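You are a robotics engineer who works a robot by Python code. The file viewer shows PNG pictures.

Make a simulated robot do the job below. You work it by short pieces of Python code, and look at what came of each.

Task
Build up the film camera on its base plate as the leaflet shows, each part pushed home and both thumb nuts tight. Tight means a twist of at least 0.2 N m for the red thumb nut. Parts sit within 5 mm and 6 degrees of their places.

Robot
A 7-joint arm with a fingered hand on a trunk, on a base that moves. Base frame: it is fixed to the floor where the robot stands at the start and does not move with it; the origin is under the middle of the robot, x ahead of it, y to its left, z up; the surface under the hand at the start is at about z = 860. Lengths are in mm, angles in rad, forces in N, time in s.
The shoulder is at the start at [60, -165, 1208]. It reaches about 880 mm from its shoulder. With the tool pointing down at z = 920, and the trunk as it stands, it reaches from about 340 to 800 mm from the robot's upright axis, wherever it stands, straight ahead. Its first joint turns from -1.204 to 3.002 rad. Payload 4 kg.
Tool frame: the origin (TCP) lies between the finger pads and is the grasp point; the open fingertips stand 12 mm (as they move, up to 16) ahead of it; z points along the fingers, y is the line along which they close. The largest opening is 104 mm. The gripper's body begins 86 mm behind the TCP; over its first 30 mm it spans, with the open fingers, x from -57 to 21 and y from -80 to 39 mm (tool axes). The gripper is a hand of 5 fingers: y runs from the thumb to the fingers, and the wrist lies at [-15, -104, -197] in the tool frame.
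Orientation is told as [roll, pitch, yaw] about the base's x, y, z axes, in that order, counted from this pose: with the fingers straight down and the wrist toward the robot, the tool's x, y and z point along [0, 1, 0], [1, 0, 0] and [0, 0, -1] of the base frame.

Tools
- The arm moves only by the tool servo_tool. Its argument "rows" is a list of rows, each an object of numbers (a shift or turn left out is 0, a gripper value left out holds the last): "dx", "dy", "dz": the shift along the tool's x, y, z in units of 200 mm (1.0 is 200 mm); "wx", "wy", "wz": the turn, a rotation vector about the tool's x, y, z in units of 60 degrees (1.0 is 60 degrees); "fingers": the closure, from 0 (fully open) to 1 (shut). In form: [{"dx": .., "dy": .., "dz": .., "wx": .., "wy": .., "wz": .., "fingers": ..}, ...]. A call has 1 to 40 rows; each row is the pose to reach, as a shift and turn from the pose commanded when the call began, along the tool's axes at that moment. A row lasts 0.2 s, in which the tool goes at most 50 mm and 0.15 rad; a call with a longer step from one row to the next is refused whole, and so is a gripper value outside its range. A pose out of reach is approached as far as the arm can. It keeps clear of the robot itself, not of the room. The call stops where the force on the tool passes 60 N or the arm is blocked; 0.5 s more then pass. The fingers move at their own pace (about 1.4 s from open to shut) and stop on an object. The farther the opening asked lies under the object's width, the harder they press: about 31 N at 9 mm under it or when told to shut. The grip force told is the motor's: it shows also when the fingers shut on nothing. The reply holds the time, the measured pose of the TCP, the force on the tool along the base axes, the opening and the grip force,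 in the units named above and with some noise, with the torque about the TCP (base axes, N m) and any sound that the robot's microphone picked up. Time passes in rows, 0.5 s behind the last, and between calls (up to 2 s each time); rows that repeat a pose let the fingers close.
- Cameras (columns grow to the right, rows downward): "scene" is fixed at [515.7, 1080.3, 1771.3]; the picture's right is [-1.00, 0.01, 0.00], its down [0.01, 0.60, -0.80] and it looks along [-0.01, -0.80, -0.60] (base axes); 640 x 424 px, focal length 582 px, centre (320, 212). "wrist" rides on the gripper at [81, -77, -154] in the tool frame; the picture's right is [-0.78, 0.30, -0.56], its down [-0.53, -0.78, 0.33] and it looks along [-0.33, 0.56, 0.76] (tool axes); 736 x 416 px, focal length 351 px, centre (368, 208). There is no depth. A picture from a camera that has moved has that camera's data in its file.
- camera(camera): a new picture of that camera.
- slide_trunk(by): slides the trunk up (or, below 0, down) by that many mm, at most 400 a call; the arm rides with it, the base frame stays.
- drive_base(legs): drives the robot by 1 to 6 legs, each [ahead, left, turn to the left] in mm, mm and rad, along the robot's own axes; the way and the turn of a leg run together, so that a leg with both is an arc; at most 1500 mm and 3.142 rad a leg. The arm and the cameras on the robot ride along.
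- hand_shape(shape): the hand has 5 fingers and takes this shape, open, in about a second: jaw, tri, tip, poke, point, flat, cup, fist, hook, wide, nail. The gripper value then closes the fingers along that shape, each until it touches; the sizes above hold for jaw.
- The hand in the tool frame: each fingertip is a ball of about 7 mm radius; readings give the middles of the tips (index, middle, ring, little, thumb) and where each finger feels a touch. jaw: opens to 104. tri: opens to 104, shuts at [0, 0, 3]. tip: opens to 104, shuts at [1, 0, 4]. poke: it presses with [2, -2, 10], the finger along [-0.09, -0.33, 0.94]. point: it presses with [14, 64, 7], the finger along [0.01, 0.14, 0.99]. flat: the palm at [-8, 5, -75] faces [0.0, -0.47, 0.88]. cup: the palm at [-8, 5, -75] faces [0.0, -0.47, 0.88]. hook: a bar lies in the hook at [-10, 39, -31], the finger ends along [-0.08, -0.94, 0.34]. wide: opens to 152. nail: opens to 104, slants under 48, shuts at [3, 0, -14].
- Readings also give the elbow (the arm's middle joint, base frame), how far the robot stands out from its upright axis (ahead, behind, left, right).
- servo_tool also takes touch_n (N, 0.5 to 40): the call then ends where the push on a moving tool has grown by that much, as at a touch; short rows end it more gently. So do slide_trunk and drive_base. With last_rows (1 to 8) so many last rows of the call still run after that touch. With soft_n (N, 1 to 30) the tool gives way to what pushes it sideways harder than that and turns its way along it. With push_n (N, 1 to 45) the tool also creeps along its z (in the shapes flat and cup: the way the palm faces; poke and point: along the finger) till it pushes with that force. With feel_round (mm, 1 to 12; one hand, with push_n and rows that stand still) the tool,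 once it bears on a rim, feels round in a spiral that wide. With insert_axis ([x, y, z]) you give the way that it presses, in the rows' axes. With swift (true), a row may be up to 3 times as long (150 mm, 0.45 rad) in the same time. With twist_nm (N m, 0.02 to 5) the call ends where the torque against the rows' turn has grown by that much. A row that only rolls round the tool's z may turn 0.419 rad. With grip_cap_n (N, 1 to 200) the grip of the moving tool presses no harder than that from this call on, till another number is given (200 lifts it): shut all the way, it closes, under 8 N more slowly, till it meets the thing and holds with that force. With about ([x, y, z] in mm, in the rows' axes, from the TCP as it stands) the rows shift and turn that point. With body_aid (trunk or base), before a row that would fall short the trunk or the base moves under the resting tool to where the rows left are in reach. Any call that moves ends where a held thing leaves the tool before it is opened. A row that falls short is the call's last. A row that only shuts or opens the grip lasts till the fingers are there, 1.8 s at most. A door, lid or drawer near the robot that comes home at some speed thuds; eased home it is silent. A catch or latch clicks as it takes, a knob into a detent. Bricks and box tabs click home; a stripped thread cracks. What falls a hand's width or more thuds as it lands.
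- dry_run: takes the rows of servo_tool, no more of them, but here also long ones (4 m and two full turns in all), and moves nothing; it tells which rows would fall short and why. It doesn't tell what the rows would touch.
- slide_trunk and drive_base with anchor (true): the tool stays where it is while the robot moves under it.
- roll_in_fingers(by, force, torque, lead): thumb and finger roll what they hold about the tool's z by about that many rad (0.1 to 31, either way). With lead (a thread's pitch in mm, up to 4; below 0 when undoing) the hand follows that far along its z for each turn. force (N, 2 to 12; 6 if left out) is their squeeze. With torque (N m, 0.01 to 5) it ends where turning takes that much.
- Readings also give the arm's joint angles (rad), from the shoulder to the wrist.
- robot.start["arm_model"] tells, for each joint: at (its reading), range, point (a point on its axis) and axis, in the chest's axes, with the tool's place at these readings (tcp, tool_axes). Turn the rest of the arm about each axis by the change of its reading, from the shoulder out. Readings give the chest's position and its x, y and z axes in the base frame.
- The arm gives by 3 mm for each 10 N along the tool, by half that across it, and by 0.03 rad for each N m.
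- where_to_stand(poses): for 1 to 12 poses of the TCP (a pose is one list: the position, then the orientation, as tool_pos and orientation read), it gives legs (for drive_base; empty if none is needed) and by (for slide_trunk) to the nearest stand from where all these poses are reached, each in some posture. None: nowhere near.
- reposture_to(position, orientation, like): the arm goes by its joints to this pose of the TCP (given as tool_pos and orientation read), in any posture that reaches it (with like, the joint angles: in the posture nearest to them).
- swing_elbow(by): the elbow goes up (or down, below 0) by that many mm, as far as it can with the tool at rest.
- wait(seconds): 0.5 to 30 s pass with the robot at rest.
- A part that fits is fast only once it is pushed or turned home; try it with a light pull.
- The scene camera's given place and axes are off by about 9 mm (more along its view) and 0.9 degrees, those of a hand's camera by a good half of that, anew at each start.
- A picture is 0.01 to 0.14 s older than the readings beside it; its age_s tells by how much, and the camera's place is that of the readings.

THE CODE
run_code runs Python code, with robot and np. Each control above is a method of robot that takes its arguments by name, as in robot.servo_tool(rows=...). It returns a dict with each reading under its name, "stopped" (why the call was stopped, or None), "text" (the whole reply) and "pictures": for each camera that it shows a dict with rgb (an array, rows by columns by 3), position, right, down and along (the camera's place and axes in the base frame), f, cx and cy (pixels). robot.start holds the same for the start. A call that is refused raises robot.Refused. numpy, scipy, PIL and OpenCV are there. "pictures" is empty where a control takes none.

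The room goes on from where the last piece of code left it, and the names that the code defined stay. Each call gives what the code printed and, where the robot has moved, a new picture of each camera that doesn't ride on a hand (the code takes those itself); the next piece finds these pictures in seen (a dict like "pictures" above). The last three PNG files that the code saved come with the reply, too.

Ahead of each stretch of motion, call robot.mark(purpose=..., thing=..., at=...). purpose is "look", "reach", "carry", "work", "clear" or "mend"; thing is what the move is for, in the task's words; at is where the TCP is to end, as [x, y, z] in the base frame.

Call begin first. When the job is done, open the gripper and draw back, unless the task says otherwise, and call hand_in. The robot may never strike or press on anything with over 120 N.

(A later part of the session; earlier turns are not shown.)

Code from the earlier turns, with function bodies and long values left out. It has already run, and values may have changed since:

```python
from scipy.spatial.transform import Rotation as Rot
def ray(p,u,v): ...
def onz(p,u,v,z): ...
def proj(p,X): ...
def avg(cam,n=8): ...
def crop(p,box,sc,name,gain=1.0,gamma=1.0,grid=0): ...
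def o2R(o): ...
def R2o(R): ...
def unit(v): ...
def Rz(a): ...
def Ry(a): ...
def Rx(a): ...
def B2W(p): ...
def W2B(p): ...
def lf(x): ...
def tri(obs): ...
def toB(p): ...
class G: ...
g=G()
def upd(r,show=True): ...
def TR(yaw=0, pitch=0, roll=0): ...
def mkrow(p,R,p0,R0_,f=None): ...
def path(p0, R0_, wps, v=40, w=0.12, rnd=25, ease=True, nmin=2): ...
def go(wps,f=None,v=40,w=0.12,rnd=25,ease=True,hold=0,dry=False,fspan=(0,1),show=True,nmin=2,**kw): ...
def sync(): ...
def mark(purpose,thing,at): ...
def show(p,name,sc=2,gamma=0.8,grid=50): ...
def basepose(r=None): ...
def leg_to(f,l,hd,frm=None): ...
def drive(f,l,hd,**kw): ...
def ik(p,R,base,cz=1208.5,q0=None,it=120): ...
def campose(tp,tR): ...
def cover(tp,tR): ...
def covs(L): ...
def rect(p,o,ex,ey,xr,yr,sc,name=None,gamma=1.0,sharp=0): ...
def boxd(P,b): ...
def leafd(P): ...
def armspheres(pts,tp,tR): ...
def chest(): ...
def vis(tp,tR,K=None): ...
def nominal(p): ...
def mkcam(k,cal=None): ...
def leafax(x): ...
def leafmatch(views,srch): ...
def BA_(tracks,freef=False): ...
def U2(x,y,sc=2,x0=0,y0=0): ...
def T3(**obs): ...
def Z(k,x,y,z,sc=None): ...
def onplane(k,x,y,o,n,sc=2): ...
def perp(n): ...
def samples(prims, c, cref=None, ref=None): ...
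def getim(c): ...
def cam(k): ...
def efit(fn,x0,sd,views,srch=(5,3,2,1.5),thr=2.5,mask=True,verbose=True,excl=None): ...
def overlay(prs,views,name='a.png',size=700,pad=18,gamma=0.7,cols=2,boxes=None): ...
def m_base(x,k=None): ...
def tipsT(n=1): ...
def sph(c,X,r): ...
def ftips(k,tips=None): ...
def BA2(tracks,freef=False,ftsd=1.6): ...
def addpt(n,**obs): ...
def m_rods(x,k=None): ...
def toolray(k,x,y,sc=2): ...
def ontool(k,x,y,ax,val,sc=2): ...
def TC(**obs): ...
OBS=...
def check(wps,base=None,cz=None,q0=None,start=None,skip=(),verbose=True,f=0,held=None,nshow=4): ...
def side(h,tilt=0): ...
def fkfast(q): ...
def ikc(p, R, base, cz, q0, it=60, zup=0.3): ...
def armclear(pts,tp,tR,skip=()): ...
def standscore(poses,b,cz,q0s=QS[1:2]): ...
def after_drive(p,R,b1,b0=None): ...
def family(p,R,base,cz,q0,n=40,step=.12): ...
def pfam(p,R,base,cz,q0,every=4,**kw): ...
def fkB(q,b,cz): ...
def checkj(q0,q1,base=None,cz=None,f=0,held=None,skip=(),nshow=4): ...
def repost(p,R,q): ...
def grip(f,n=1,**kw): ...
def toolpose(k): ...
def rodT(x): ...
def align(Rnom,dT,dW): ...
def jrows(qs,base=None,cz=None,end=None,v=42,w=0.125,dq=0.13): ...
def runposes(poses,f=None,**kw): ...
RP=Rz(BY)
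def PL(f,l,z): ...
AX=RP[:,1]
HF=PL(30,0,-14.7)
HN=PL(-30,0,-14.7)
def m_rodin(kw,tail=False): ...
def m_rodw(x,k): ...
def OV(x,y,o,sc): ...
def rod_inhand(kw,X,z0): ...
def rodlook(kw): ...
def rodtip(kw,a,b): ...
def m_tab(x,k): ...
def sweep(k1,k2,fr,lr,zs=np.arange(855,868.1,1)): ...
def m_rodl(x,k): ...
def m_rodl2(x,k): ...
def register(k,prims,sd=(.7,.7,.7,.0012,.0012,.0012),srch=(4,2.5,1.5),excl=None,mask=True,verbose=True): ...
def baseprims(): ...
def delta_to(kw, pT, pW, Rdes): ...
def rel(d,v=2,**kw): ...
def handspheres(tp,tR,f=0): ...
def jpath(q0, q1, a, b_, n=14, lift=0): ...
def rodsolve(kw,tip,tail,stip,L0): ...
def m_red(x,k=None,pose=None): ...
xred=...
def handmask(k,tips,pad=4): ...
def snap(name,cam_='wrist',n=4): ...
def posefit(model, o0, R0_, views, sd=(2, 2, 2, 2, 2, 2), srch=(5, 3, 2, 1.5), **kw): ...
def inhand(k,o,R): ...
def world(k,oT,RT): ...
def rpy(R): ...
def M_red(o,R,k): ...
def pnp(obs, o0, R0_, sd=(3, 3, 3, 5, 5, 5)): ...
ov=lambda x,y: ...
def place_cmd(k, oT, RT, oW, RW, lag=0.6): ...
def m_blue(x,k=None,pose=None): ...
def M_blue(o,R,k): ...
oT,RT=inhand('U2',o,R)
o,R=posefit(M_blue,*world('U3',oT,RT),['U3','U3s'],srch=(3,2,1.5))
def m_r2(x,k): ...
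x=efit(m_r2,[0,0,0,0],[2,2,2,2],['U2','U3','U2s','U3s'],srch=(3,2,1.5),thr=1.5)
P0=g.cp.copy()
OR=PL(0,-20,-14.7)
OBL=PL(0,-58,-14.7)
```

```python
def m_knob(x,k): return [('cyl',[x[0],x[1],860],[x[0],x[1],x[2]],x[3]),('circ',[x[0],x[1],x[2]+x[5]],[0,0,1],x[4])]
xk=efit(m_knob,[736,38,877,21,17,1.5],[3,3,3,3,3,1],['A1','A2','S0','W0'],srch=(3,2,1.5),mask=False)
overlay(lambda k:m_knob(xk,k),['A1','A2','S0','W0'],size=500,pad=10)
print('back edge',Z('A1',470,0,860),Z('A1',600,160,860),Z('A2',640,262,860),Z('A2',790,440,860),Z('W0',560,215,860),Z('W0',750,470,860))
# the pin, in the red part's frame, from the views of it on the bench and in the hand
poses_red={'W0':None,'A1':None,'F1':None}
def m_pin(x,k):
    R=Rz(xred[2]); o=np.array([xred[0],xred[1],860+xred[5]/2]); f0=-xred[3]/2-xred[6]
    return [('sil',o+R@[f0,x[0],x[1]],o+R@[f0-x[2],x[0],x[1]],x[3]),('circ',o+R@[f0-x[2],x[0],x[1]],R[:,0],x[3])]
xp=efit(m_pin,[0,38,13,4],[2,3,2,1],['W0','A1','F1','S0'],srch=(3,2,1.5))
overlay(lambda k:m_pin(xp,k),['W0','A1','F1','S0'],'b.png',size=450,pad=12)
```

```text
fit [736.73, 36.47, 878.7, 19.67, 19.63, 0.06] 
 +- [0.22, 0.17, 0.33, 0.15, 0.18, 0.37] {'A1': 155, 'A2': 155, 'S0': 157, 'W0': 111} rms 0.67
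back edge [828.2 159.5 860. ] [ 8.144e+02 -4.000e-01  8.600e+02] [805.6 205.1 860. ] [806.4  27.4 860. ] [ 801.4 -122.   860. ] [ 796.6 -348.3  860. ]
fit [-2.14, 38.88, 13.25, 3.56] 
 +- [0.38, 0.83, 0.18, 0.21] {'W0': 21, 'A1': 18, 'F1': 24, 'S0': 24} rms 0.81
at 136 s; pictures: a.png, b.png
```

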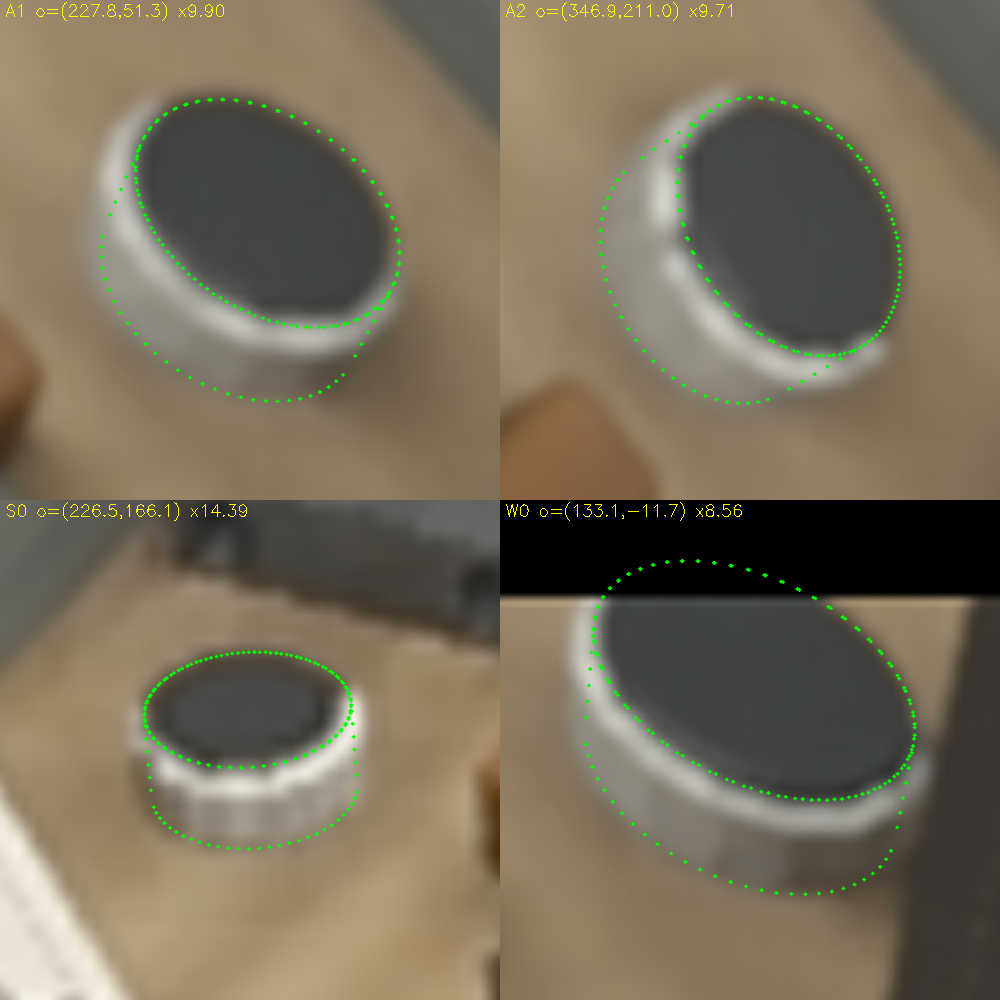

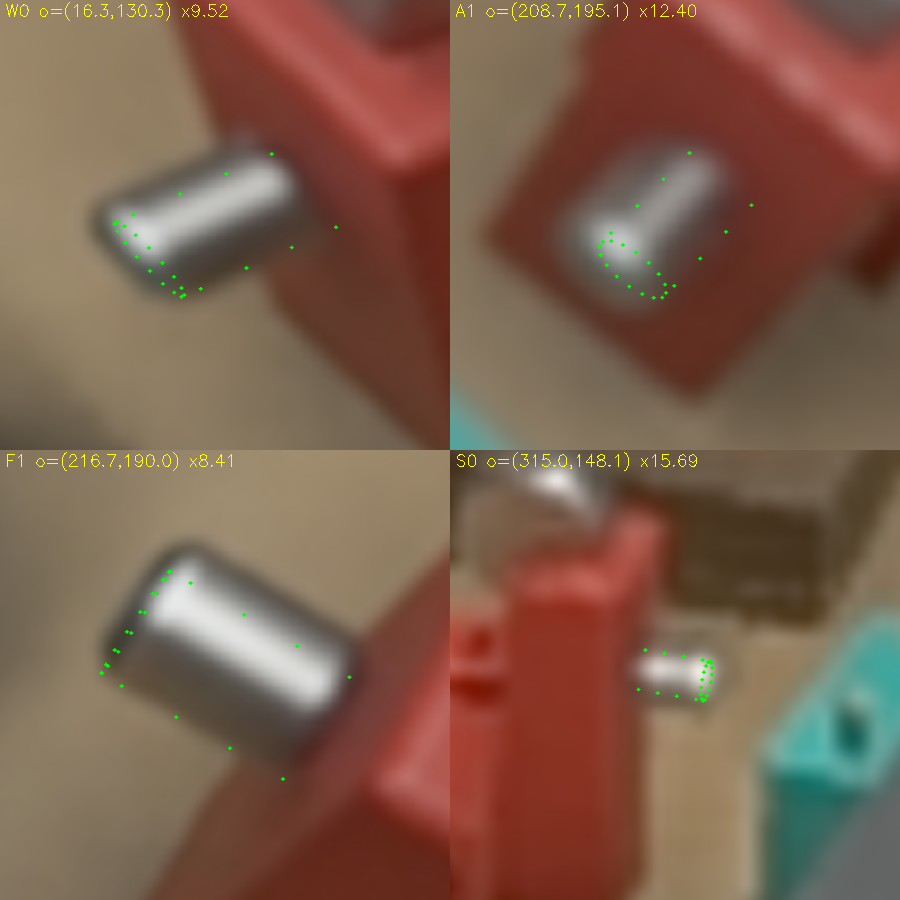

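```python
def m_pin(x,k):
    R=Rz(xred[2]); o=np.array([xred[0],xred[1],860+xred[5]/2]); f0=-xred[3]/2-xred[6]
    return [('sil',o+R@[f0+1,x[0],x[1]],o+R@[f0-x[2],x[0],x[1]],x[3])]
xp=efit(m_pin,[0,39.5,13.5,5],[.7,2,0,.3],['W0','A1','F1'],srch=(2,1.5,1.5))
OBS['wall']=([797,-1500,0],[900,1500,2500]); OBS['redP']=([453,249,903],[542,325,928]); OBS['tower']=([432,291,903],[465,320,993]); OBS['post']=([479,255,903],[516,280,967])
OBS['ant2']=([616,130,860],[634,148,921]); OBS['mon']=([395,525,860],[465,630,950])
PIN=PL(-43.8-21.7,-20,-14.7+xp[1]); print(PIN)
b=basepose(); cz=chest()[2]
for rl in (0,-30,-60,-90):
    Rk=Rx(rl)@TR(0,90); print('roll',rl,'wrist',(PIN+Rk@[-15,-104,-197]).round())
    q,e,_=ikc(PIN-[20,0,0],Rk,b,cz,[1.0,1.0,-1.2,2.,0,-.8,1.5]); pfam(PIN-[20,0,0],Rk,b,cz,q,every=6)
```

```text
fit [0.04, 37.0, 13.5, 4.85] 
 +- [0.85, 1.9, 0.0, 0.21] {'W0': 7, 'A1': 2, 'F1': 6} rms 0.55
[432.09514915 305.51598708 952.39143957]
roll 0 wrist [235. 291. 848.]
   [ 0.75  0.58 -1.86  1.76 -1.48 -1.92  1.91] elbow [ 228.   13. 1008.] m 0.09 clr 28 table
   [ 0.39  0.59 -1.39  1.76 -1.73 -1.6   1.93] elbow [146.  -2. 959.] m 0.41 clr 28 table
   [ 0.01  0.43 -0.87  1.76 -2.06 -1.23  2.05] elbow [ 42.  28. 913.] m 0.75 clr 28 table
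   [-0.21  0.18 -0.51  1.76 -2.43 -0.96  2.29] elbow [-35.  95. 895.] m 0.43 clr 28 table
roll -30 wrist [235. 241. 870.]
   [ 1.15  0.55 -2.38  1.88 -1.28 -1.96  1.58] elbow [ 295.   26. 1094.] m 0.05 clr 39 table
   [ 0.82  0.73 -1.93  1.88 -1.52 -1.63  1.52] elbow [ 227.  -30. 1042.] m 0.38 clr 39 table
   [ 0.38  0.75 -1.36  1.88 -1.76 -1.28  1.55] elbow [138. -48. 986.] m 0.63 clr 39 table
   [ 0.03  0.62 -0.91  1.88 -2.02 -0.98  1.66] elbow [ 55. -27. 944.] m 0.63 clr 39 table
   [-0.2   0.4  -0.55  1.88 -2.41 -0.73  1.91] elbow [-20.  27. 913.] m 0.46 clr 39 table
roll -60 wrist [235. 208. 913.]
   [ 1.31  0.64 -2.5   2.04 -1.21 -1.68  1.18] elbow [ 300.   -0. 1142.] m 0.07 clr 58 table
   [ 0.98  0.85 -2.04  2.04 -1.4  -1.35  1.09] elbow [ 233.  -61. 1088.] m 0.47 clr 58 table
   [ 0.5   0.91 -1.46  2.04 -1.56 -1.03  1.06] elbow [ 153.  -84. 1032.] m 0.47 clr 58 table
   [ 0.11  0.81 -0.98  2.04 -1.74 -0.74  1.09] elbow [ 78. -73. 985.] m 0.47 clr 58 table
   [-0.17  0.6  -0.6   2.04 -2.08 -0.44  1.28] elbow [  3. -31. 943.] m 0.47 clr 58 table
   [-0.28  0.43 -0.41  2.04 -2.57 -0.29  1.68] elbow [-40.  13. 922.] m 0.29 clr 58 table
roll -90 wrist [235. 202. 967.]
   [ 1.46  0.71 -2.52  2.2  -0.98 -1.4   0.71] elbow [ 298.  -20. 1184.] m 0.04 clr 67 table
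   [ 1.1   0.93 -2.07  2.2  -1.07 -1.1   0.52] elbow [ 233.  -79. 1122.] m 0.31 clr 67 table
   [ 0.6   0.99 -1.49  2.2  -1.11 -0.82  0.35] elbow [ 162. -100. 1062.] m 0.31 clr 67 table
   [ 0.19  0.91 -1.    2.2  -1.09 -0.58  0.16] elbow [  96.  -93. 1011.] m 0.31 clr 67 table
   [-0.1   0.71 -0.62  2.2  -0.88 -0.34 -0.21] elbow [ 27. -59. 963.] m 0.31 clr 67 table
   [-0.21  0.57 -0.46  2.2  -0.47 -0.22 -0.72] elbow [-10. -25. 940.] m 0.31 clr 67 table
   [-0.26  0.47 -0.38  2.2   0.   -0.19 -1.25] elbow [-31.  -1. 928.] m 0.31 clr 67 table
   [-0.3   0.38 -0.3   2.2   0.47 -0.22 -1.78] elbow [-49.  26. 918.] m 0.31 clr 67 table
   [-0.34  0.21 -0.19  2.2   0.89 -0.34 -2.3 ] elbow [-75.  77. 907.] m 0.31 clr 67 table
at 136 s; pictures: none, as the robot has not moved
```

```python
crop(g.pics['A1'],(255,35,405,170),10,'a.png',gamma=.55,grid=10)
crop(g.pics['W0'],(155,0,335,125),9,'b.png',gamma=.55,grid=10)
s=g.pics['S0']; crop(s,(228,102,292,182),16,'c.png',gamma=.55,grid=10)
```

```text
at 136 s; pictures: a.png, b.png, c.png
```

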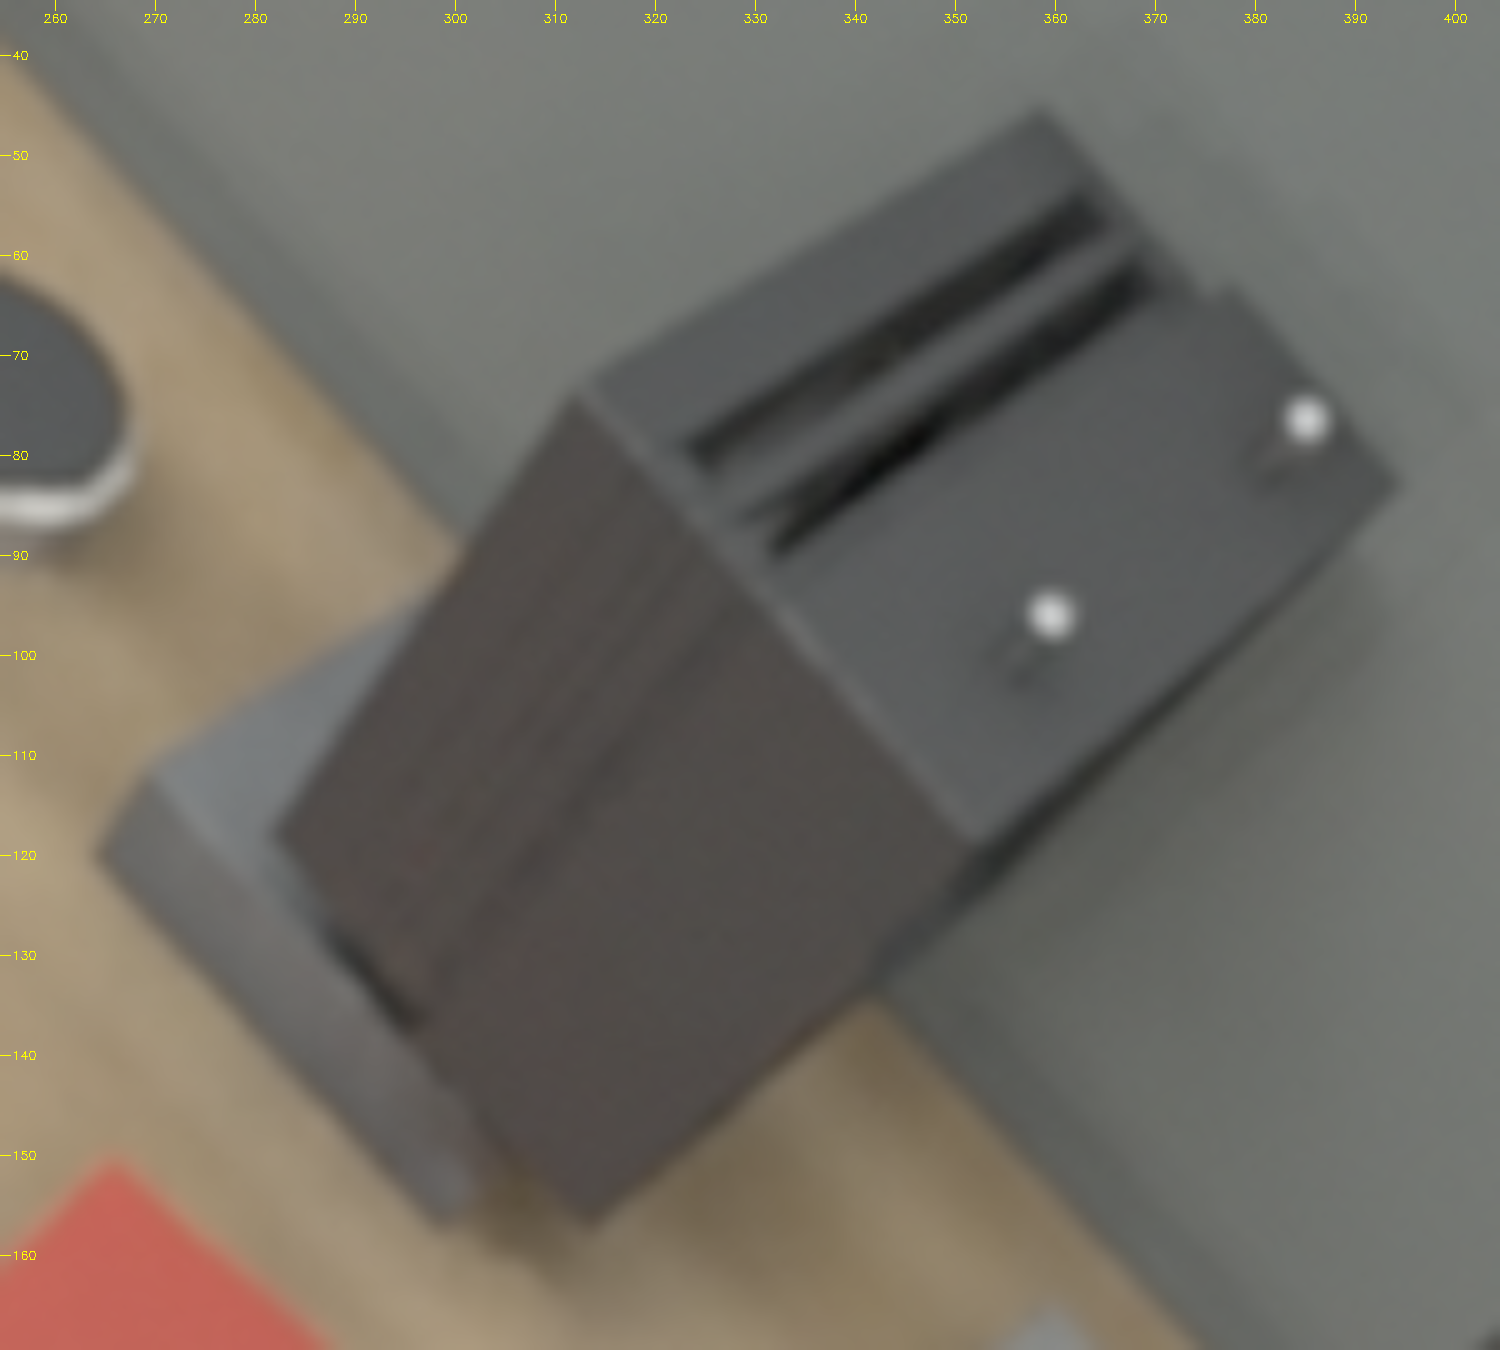

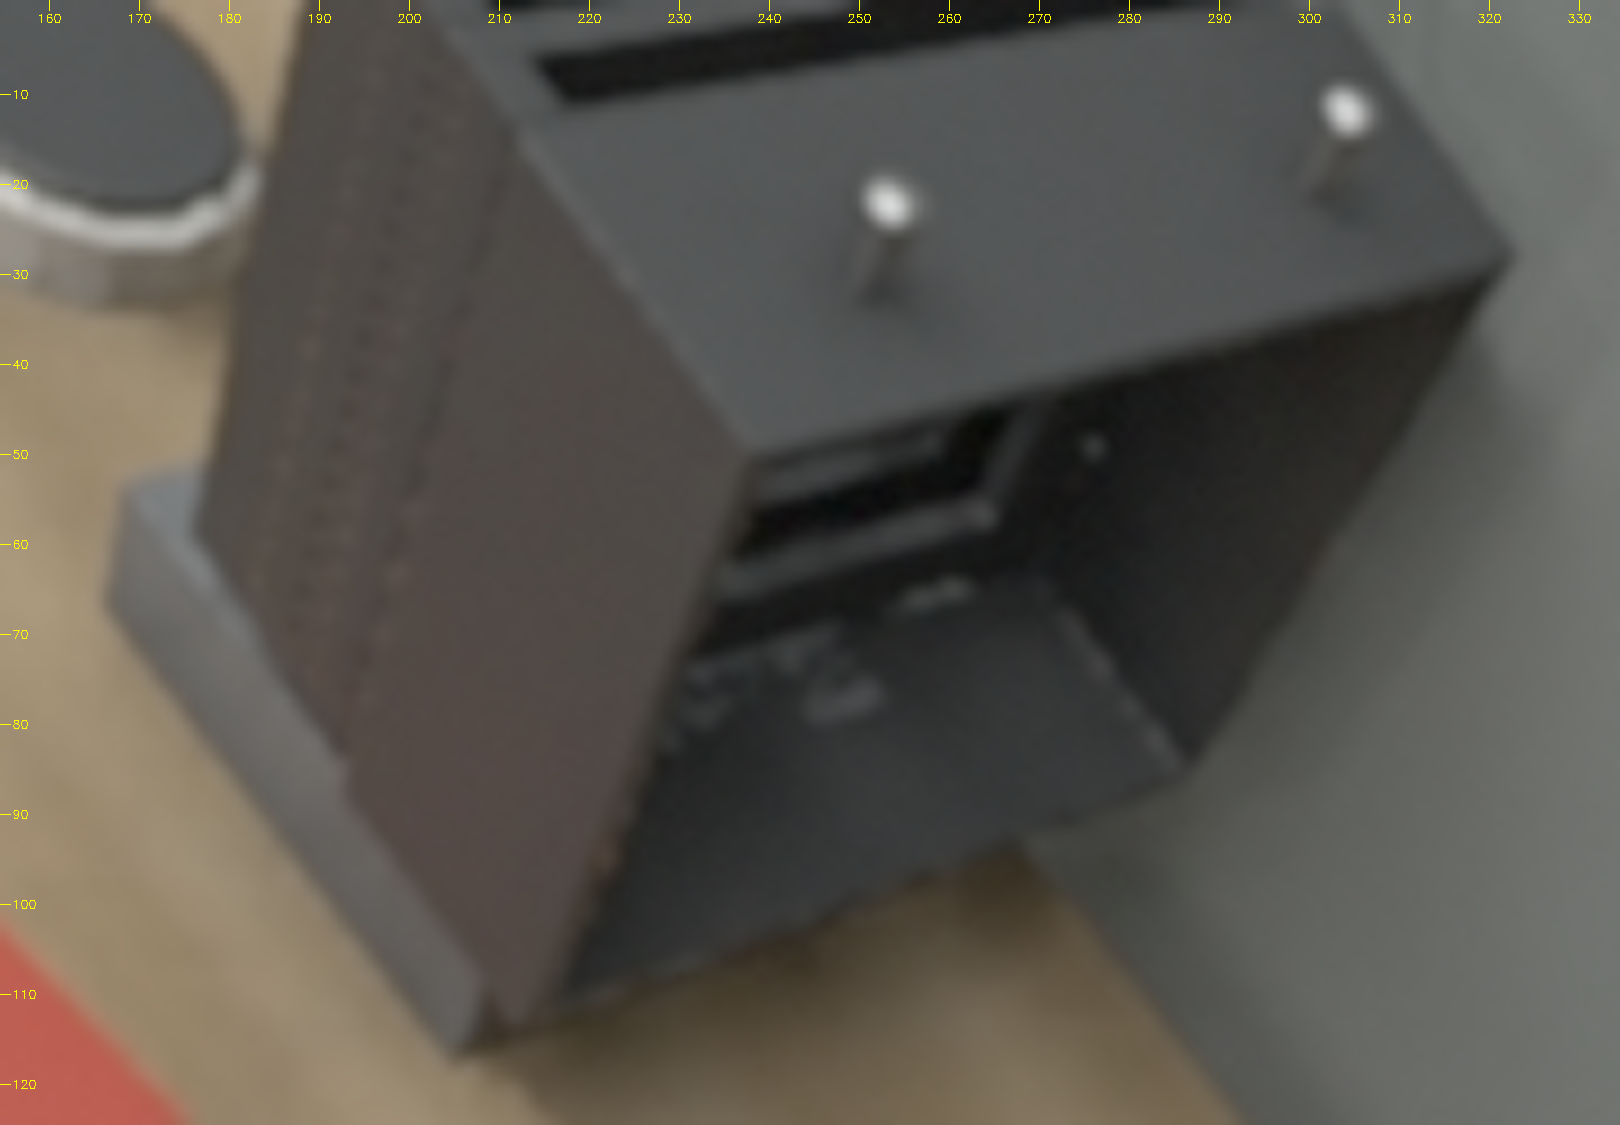

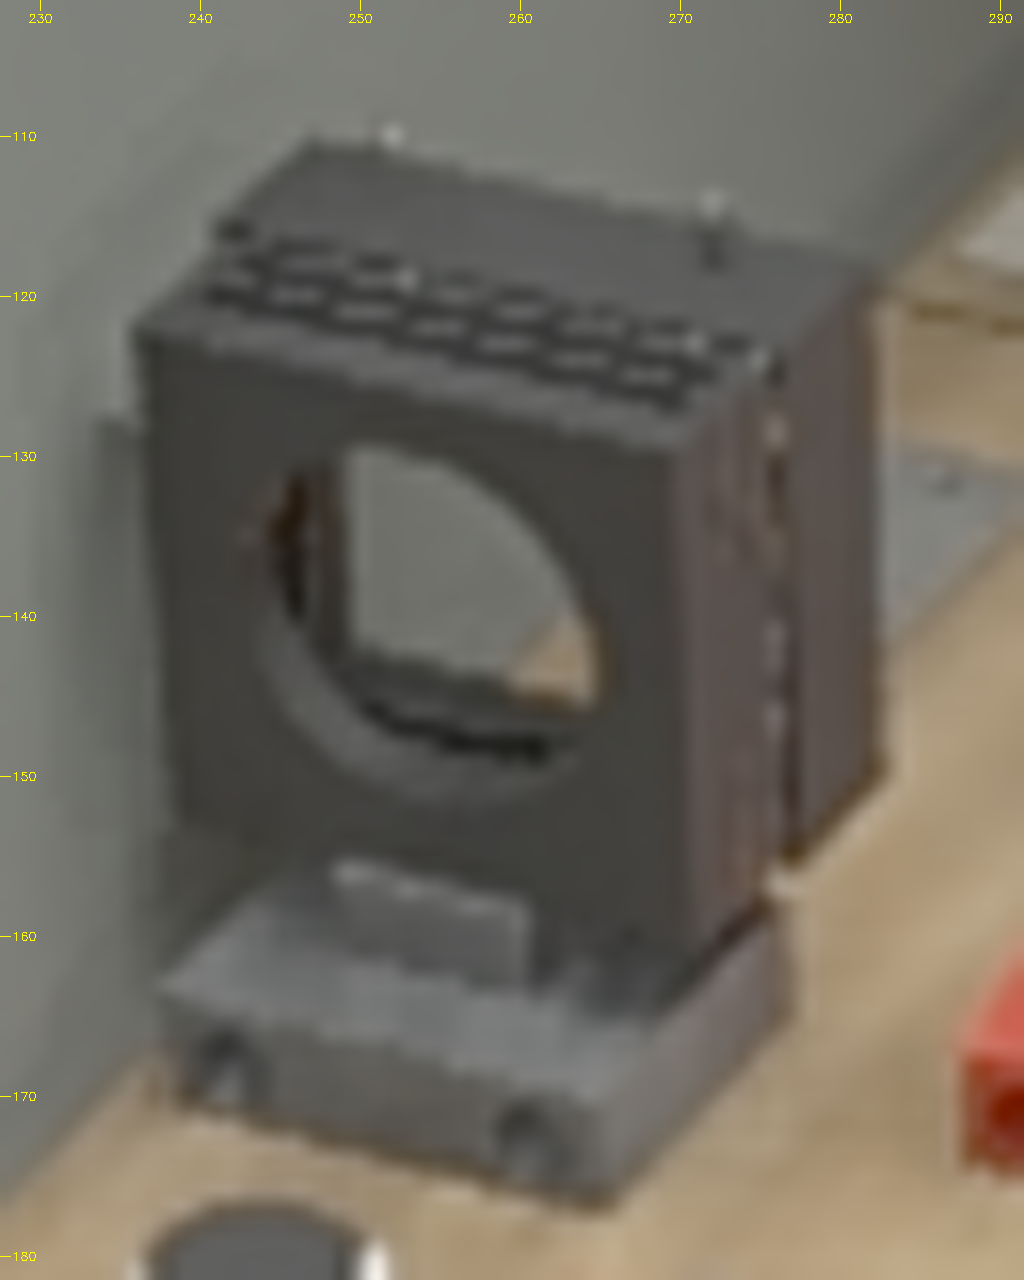

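```python
ca=lambda x,y:(x,y,10,255,35); cw=lambda x,y:(x,y,9,155,0); cs=lambda x,y:(x,y,16,228,102)
print('rear top near',TC(A1=ca(574,388),S0=cs(678,440)),'rear top far',TC(A1=ca(1042,102),S0=cs(130,327)))
print('front top near',TC(A1=ca(978,845),W0=cw(747,452),S0=cs(880,270)),'front top far',TC(A1=ca(1403,485),W0=cw(1516,255)))
print('front bot near',TC(A1=ca(590,1228),W0=cw(518,1025)),'rear bot near',TC(A1=ca(275,835),W0=cw(193,530)))
print('bar rear near top',TC(A1=ca(148,772),W0=cw(122,485),S0=cs(600,1100)),'bot',TC(A1=ca(93,855),W0=cw(103,603),S0=cs(608,1215)),'bar front near bot',TC(A1=ca(445,1232),W0=cw(457,1062),S0=cs(795,1020)))
print('step',onz(cam('A1'),*U2(*ca(1200,295)),1008),onz(cam('A1'),*U2(*ca(1232,285)),1008))
for u in((678,448),(1080,190),(1112,222),(705,482),(768,552),(785,565),(1130,258),(1150,285)): print('slot',onz(cam('A1'),*U2(*ca(*u)),1008).round(1))
```

```text
rear top near (array([ 689.2,  -44.2, 1006.9]), [0.2, 0.8]) rear top far (array([ 795.8,  -45.8, 1006.1]), [0.0, 0.2])
front top near (array([ 685.9, -113.4, 1008.6]), [0.0, 0.1, 0.4]) front top far (array([ 798.9, -115.4, 1007.7]), [0.1, 0.1])
front bot near (array([ 687.1, -112.3,  902.8]), [0.2, 0.2]) rear bot near (array([691.3, -44.5, 907.6]), [0.1, 0.1])
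bar rear near top (array([700.2, -22.7, 885.6]), [0.1, 0.1, 0.3]) bot (array([700.7, -22.3, 861.6]), [0.2, 0.2, 0.3]) bar front near bot (array([699.7, -96.5, 860.7]), [0.1, 0.1, 0.4])
step [ 791.62677024  -78.66491241 1008.        ] [ 798.7090356   -80.18007687 1008.        ]
slot [ 694.   -56.6 1008. ]
slot [ 786.5  -58.5 1008. ]
slot [ 787.3  -64.2 1008. ]
slot [ 693.6  -61.5 1008. ]
slot [ 693.6  -72.1 1008. ]
slot [ 694.2  -74.5 1008. ]
slot [ 785.1  -69.4 1008. ]
slot [ 784.5  -73.7 1008. ]
at 136 s; pictures: none, as the robot has not moved
```

```python
OBS['matte']=([685,-116,860],[800,-44,1020]); OBS['mbar']=([699,-97,860],[789,-22,886]); OBS['wall']=([800,-1500,0],[900,1500,2500]); OBS['handle']=([550,0,860],[700,100,887])
Gk=np.array([736.7,36.5,874.]); Rk0=TR(30)
w=[(g.cp+[0,-4,75],None),([600,170,1050],TR(15)),(Gk+[-8,8,120],Rk0),(Gk+[0,0,50],Rk0)]
q=check(w,f=.2,skip=('redP','post')); q=check((Gk,Rk0),start=w[-1],q0=q,f=.4)
KN=[(0,0,5,22)]
for rl in(-30,-50):
    Rk=Rx(rl)@TR(0,90); Pk=PIN+[-50,0,0]; Rm=Rot.from_matrix([Rk0,Rk]).mean().as_matrix()
    w2=[(Gk+[-5,5,110],Rk0),([600,130,1080],Rot.from_matrix([Rk0,Rm]).mean().as_matrix()),([440,200,1080],Rm),([370,270,1020],Rot.from_matrix([Rk,Rk,Rk,Rm]).mean().as_matrix()),(Pk,Rk)]
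    check(w2,start=(Gk,Rk0),q0=q,f=.6,held=KN)
go(w+[(Gk,Rk0)]+w2,dry=True)
```

```text
ik err 0.048 margin (0.05, 4) q [ 1.39  0.48 -1.52  0.16  2.09 -0.93 -0.92] elbow [ 335.   71. 1173.]
    arm [('matte', 8, 22, 0.95), ('tower', 22, 22, 0.0), ('wall', 49, 22, 0.95), ('rodN', 78, 22, 0.0)]
    hand [('rodF', 4, 13, 0.0), ('rodN', 4, 52, 0.0), ('tower', 5, 57, 0.0), ('wall', 6, 48, 0.95)]
ik err 0.075 margin (0.02, 4) q [ 1.31  0.37 -1.48  0.05  2.17 -0.91 -1.08] elbow [ 327.   60. 1148.]
    arm [('matte', -8, 21, 0.75), ('wall', 49, 22, 0.0), ('handle', 58, 22, 0.75), ('mbar', 61, 22, 0.75)]
    hand [('handle', -7, 53, 0.75), ('table', 2, 0, 0.75), ('wall', 6, 48, 0.0), ('matte', 23, 51, 0.25)]
ik err 4.243 margin (0.02, 4) q [ 2.95 -0.38 -0.7   0.05  2.84 -1.99 -2.98] elbow [  36.  300. 1535.]
    arm [('matte', -4, 21, 0.0), ('wall', 50, 22, 0.0), ('table', 59, 22, 0.97), ('handle', 69, 22, 0.0)]
    hand [('handle', 2, 52, 0.0), ('wall', 7, 48, 0.0), ('table', 13, 0, 0.0), ('matte', 24, 51, 0.0)]
    held [('table', -2, 0, 0.0), ('handle', 14, 0, 0.0), ('tower', 23, 0, 0.97), ('ant1', 36, 0, 0.97)]
ik err 3.644 margin (0.02, 4) q [ 2.74 -0.38 -1.44  0.05  2.59 -1.99 -2.71] elbow [  98.  315. 1515.]
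    arm [('matte', -4, 21, 0.0), ('wall', 50, 22, 0.0), ('handle', 68, 22, 0.0), ('table', 69, 22, 0.97)]
    hand [('handle', 2, 53, 0.0), ('wall', 7, 48, 0.0), ('table', 13, 0, 0.0), ('matte', 24, 51, 0.0)]
    held [('table', -2, 0, 0.0), ('handle', 14, 0, 0.0), ('tower', 23, 0, 0.97), ('ant1', 36, 0, 0.97)]
34 rows: would fall short: row 12, 13, 14, 15, 16, 27, 28, 29, 30, 31, 32 (row 12: joint 4 at its end (1 is at the shoulder); short by 6.0 mm and 0.0 rad; another posture of the arm reaches the last pose; with body_aid the robot looks for a place from which the rows are in reach)
fingertips at the last pose, as now bent (base frame): [[488.0, 173.0, 976.0], [484.0, 163.0, 991.0], [401.0, 144.0, 970.0], [393.0, 139.0, 978.0], [458.0, 103.0, 924.0]]
at 136 s; pictures: scene
```

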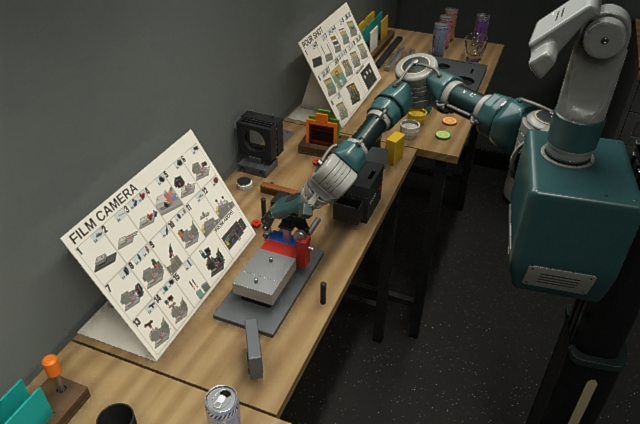

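```python
crop(g.pics['A1'],(80,0,280,165),8,'a.png',gamma=.6,grid=10)
crop(g.pics['A2'],(220,145,400,365),7,'b.png',gamma=.6,grid=10)
crop(g.pics['F1'],(305,70,480,240),8,'c.png',gamma=.6,grid=10)
```

```text
at 136 s; pictures: a.png, b.png, c.png
```

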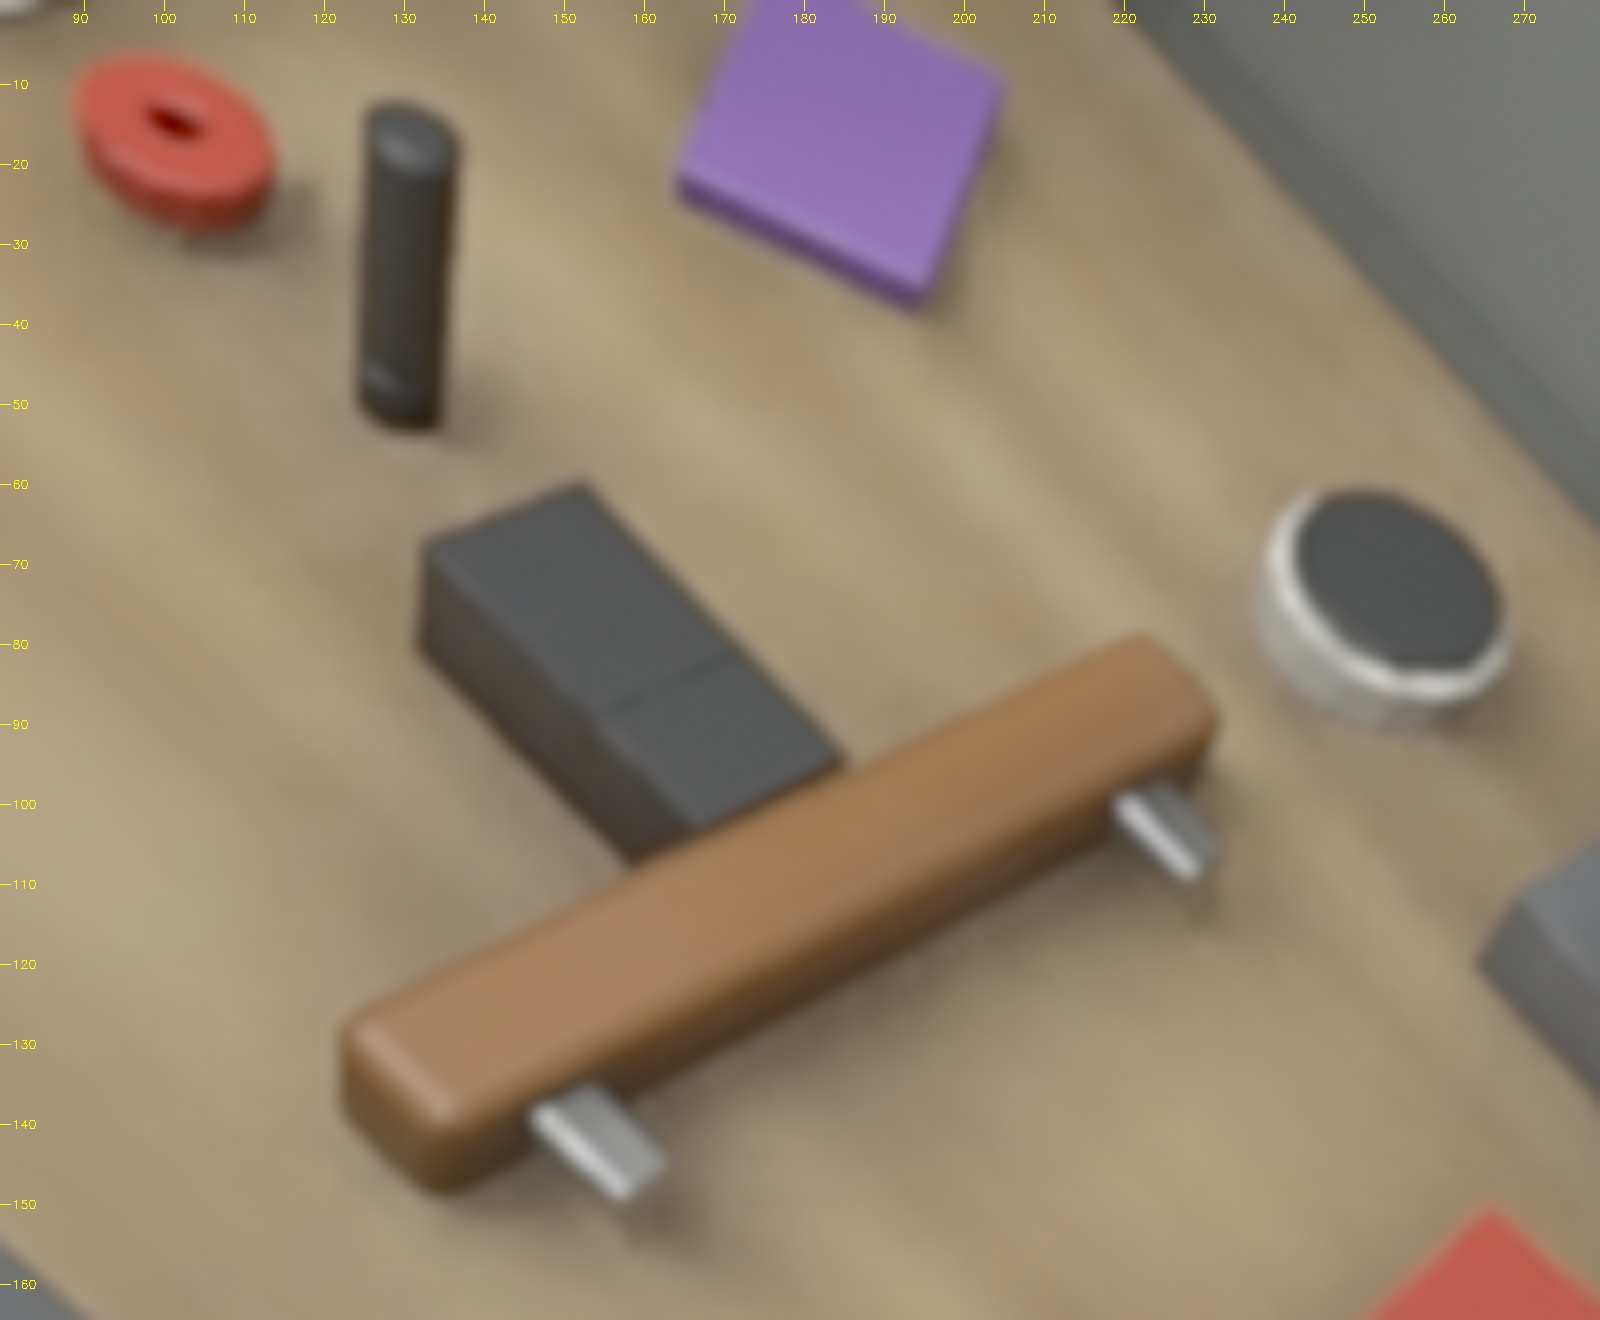

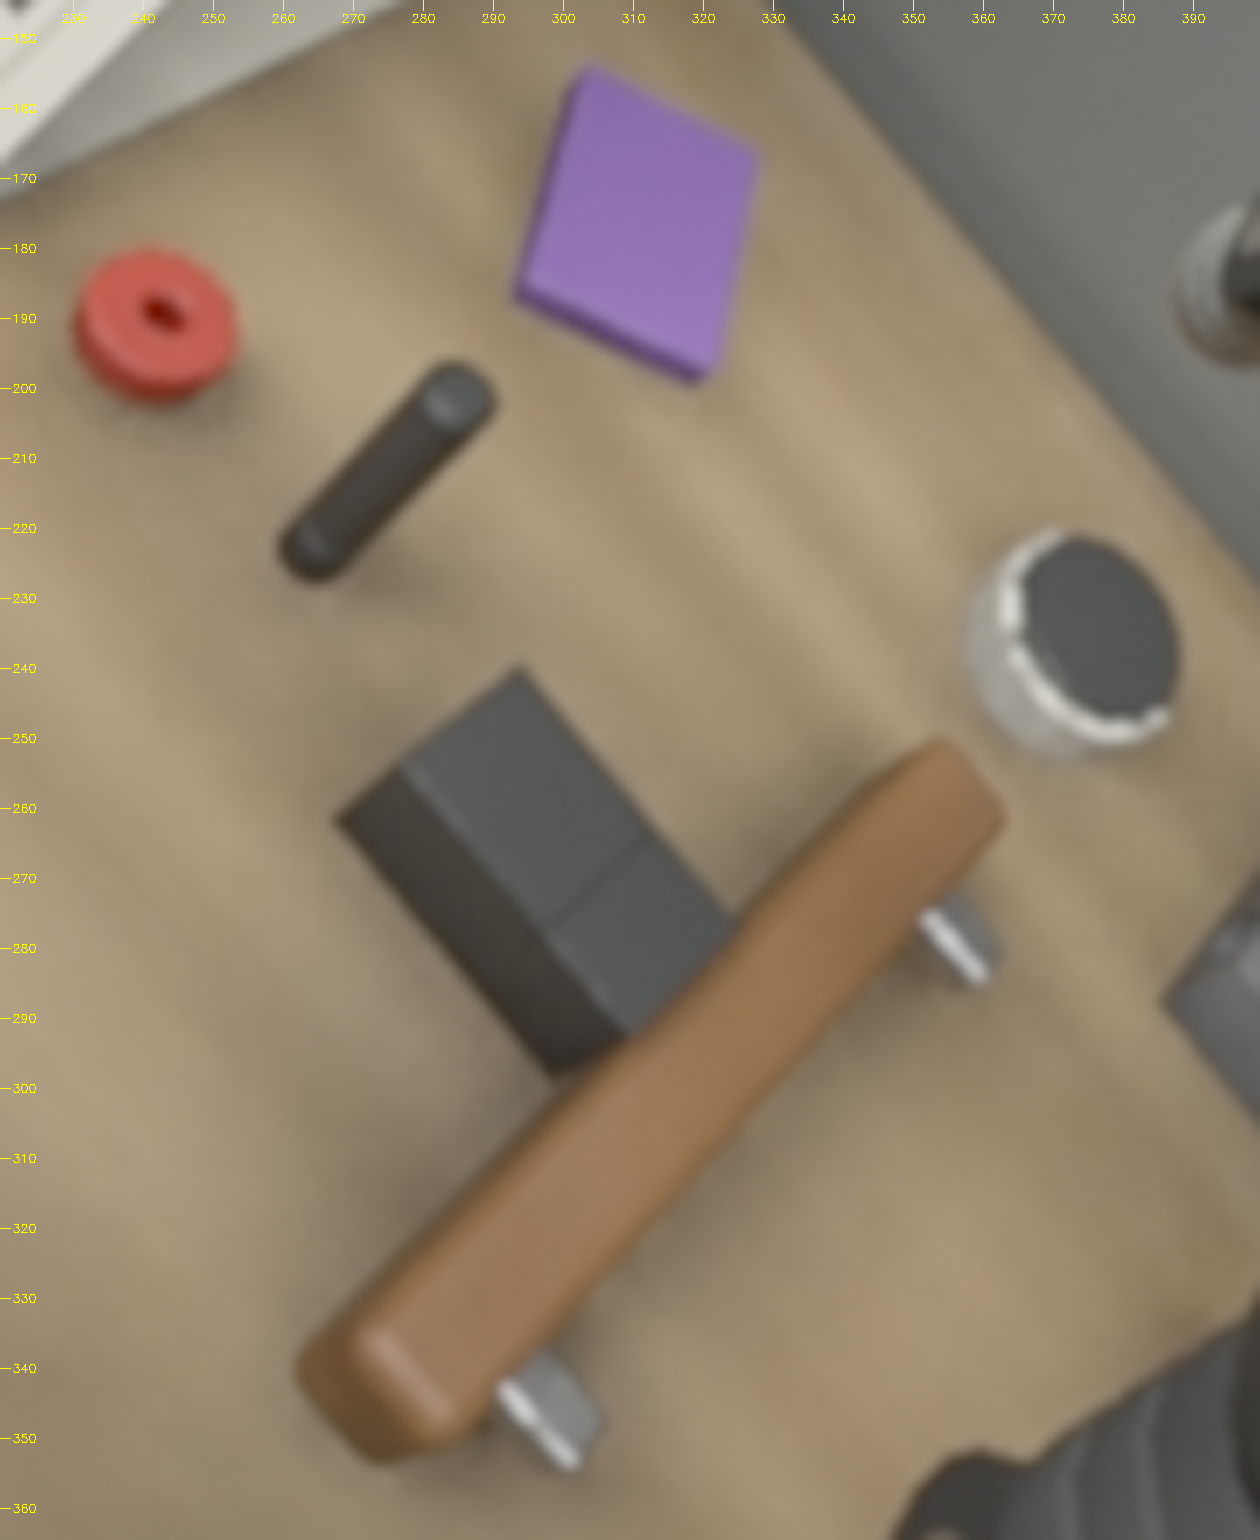

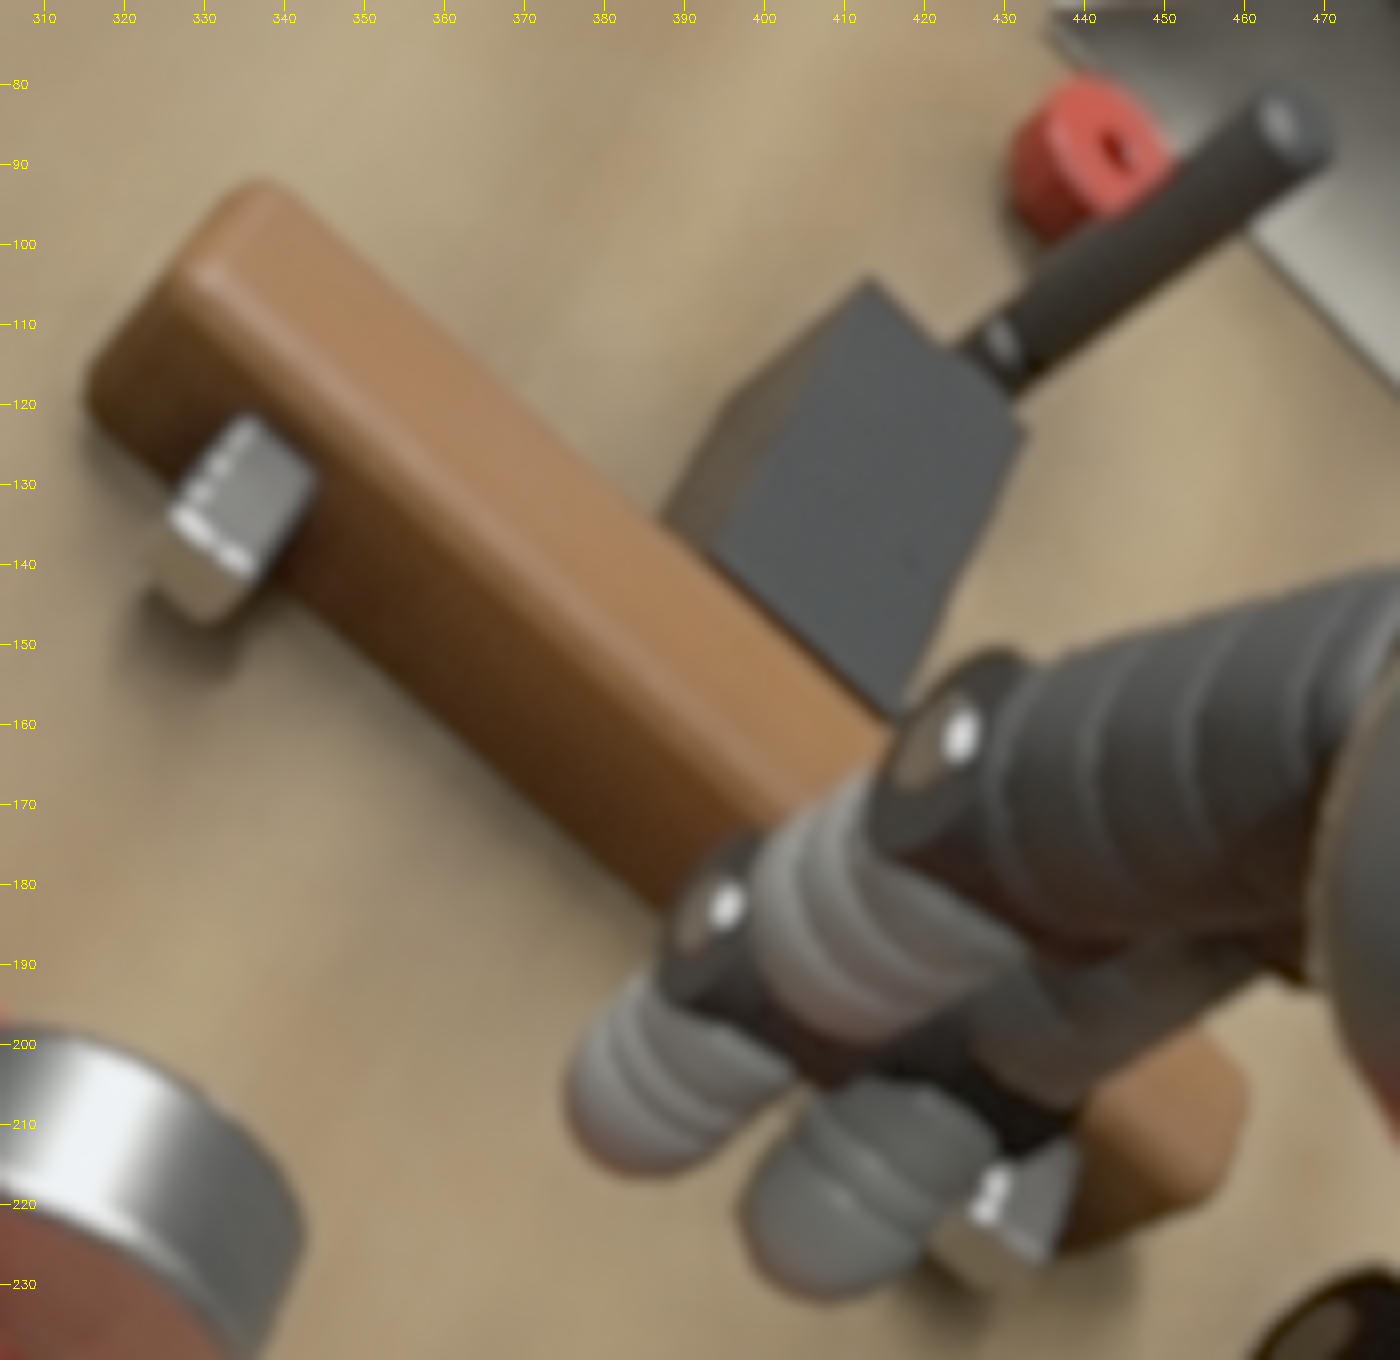

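```python
a1=lambda x,y:(x,y,8,80,0);a2=lambda x,y:(x,y,7,220,145);f1=lambda x,y:(x,y,8,305,70)
print('socket',TC(A1=a1(424,545),A2=a2(400,763),F1=f1(870,272)),TC(A1=a1(582,480),A2=a2(520,663),F1=f1(1030,432)),TC(A1=a1(417,648),A2=a2(332,821)))
print('seam',TC(A1=a1(598,713),A2=a2(548,930)))
print('bar ends',TC(A1=a1(1140,630),A2=a2(942,733)),TC(A1=a1(1222,715),A2=a2(1008,820)),TC(A1=a1(345,1015),A2=a2(358,1325)),TC(A1=a1(440,1125),A2=a2(447,1432)))
print('pegs',TC(A1=a1(628,1200),A2=a2(572,1472)),TC(A1=a1(1192,882),A2=a2(983,986)))
print('card',TC(A1=a1(678,172),A2=a2(520,280)),TC(A1=a1(922,290),A2=a2(714,370)),TC(A1=a1(1008,85),A2=a2(762,153)))
print('ant',TC(A1=a1(412,135),A2=a2(458,398),F1=f1(1293,127)),'nut',TC(A1=a1(175,122),A2=a2(162,312),F1=f1(1118,152)))
def m_handle(x,k=None,pose=None):
    # local frame as lying: x along the bar, y from the bar toward the socket, z up; origin in the bar's middle
    f,l,yaw,L,t,h,sw,sh,sl,so,p1,p2,pw,pl=x; R=Rz(yaw); o=np.array([f,l,860+h/2])
    if pose is not None: o,R=pose
    return [('box',o,R,[-L/2,-t/2,-h/2],[L/2,t/2,h/2]),('box',o,R,[so-sw/2,t/2,-sh/2],[so+sw/2,t/2+sl,sh/2])]+[('box',o,R,[p-pw/2,-t/2-pl,-pw/2],[p+pw/2,-t/2,pw/2]) for p in(p1,p2)]
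```

```text
socket (array([595. , 104.1, 888.7]), [0.5, 0.4, 0.4]) (array([622.4, 104.2, 888.3]), [0.8, 0.4, 0.5]) (array([593.8, 103.8, 865.3]), [0.3, 0.3])
seam (array([593.4,  70.8, 891.9]), [0.2, 0.2])
bar ends (array([678.5,  47.1, 889.1]), [0.2, 0.3]) (array([677.5,  28.1, 889.5]), [0.2, 0.2]) (array([535.1,  50.4, 888.7]), [0.1, 0.1]) (array([533.8,  31.9, 888.4]), [0.6, 0.7])
pegs (array([547.2,  13.1, 880.5]), [0.1, 0.1]) (array([656.1,  10.5, 880.4]), [0.2, 0.2])
card (array([689.8, 156.9, 869.1]), [0.0, 0.0]) (array([708.6, 122.4, 871.9]), [0.3, 0.3]) (array([755.8, 150.8, 872.5]), [0.3, 0.3])
ant (array([623.7, 140. , 918.7]), [1.0, 0.5, 0.6]) nut (array([623.9, 183.4, 875.1]), [0.8, 0.4, 0.3])
at 136 s; pictures: none, as the robot has not moved
```

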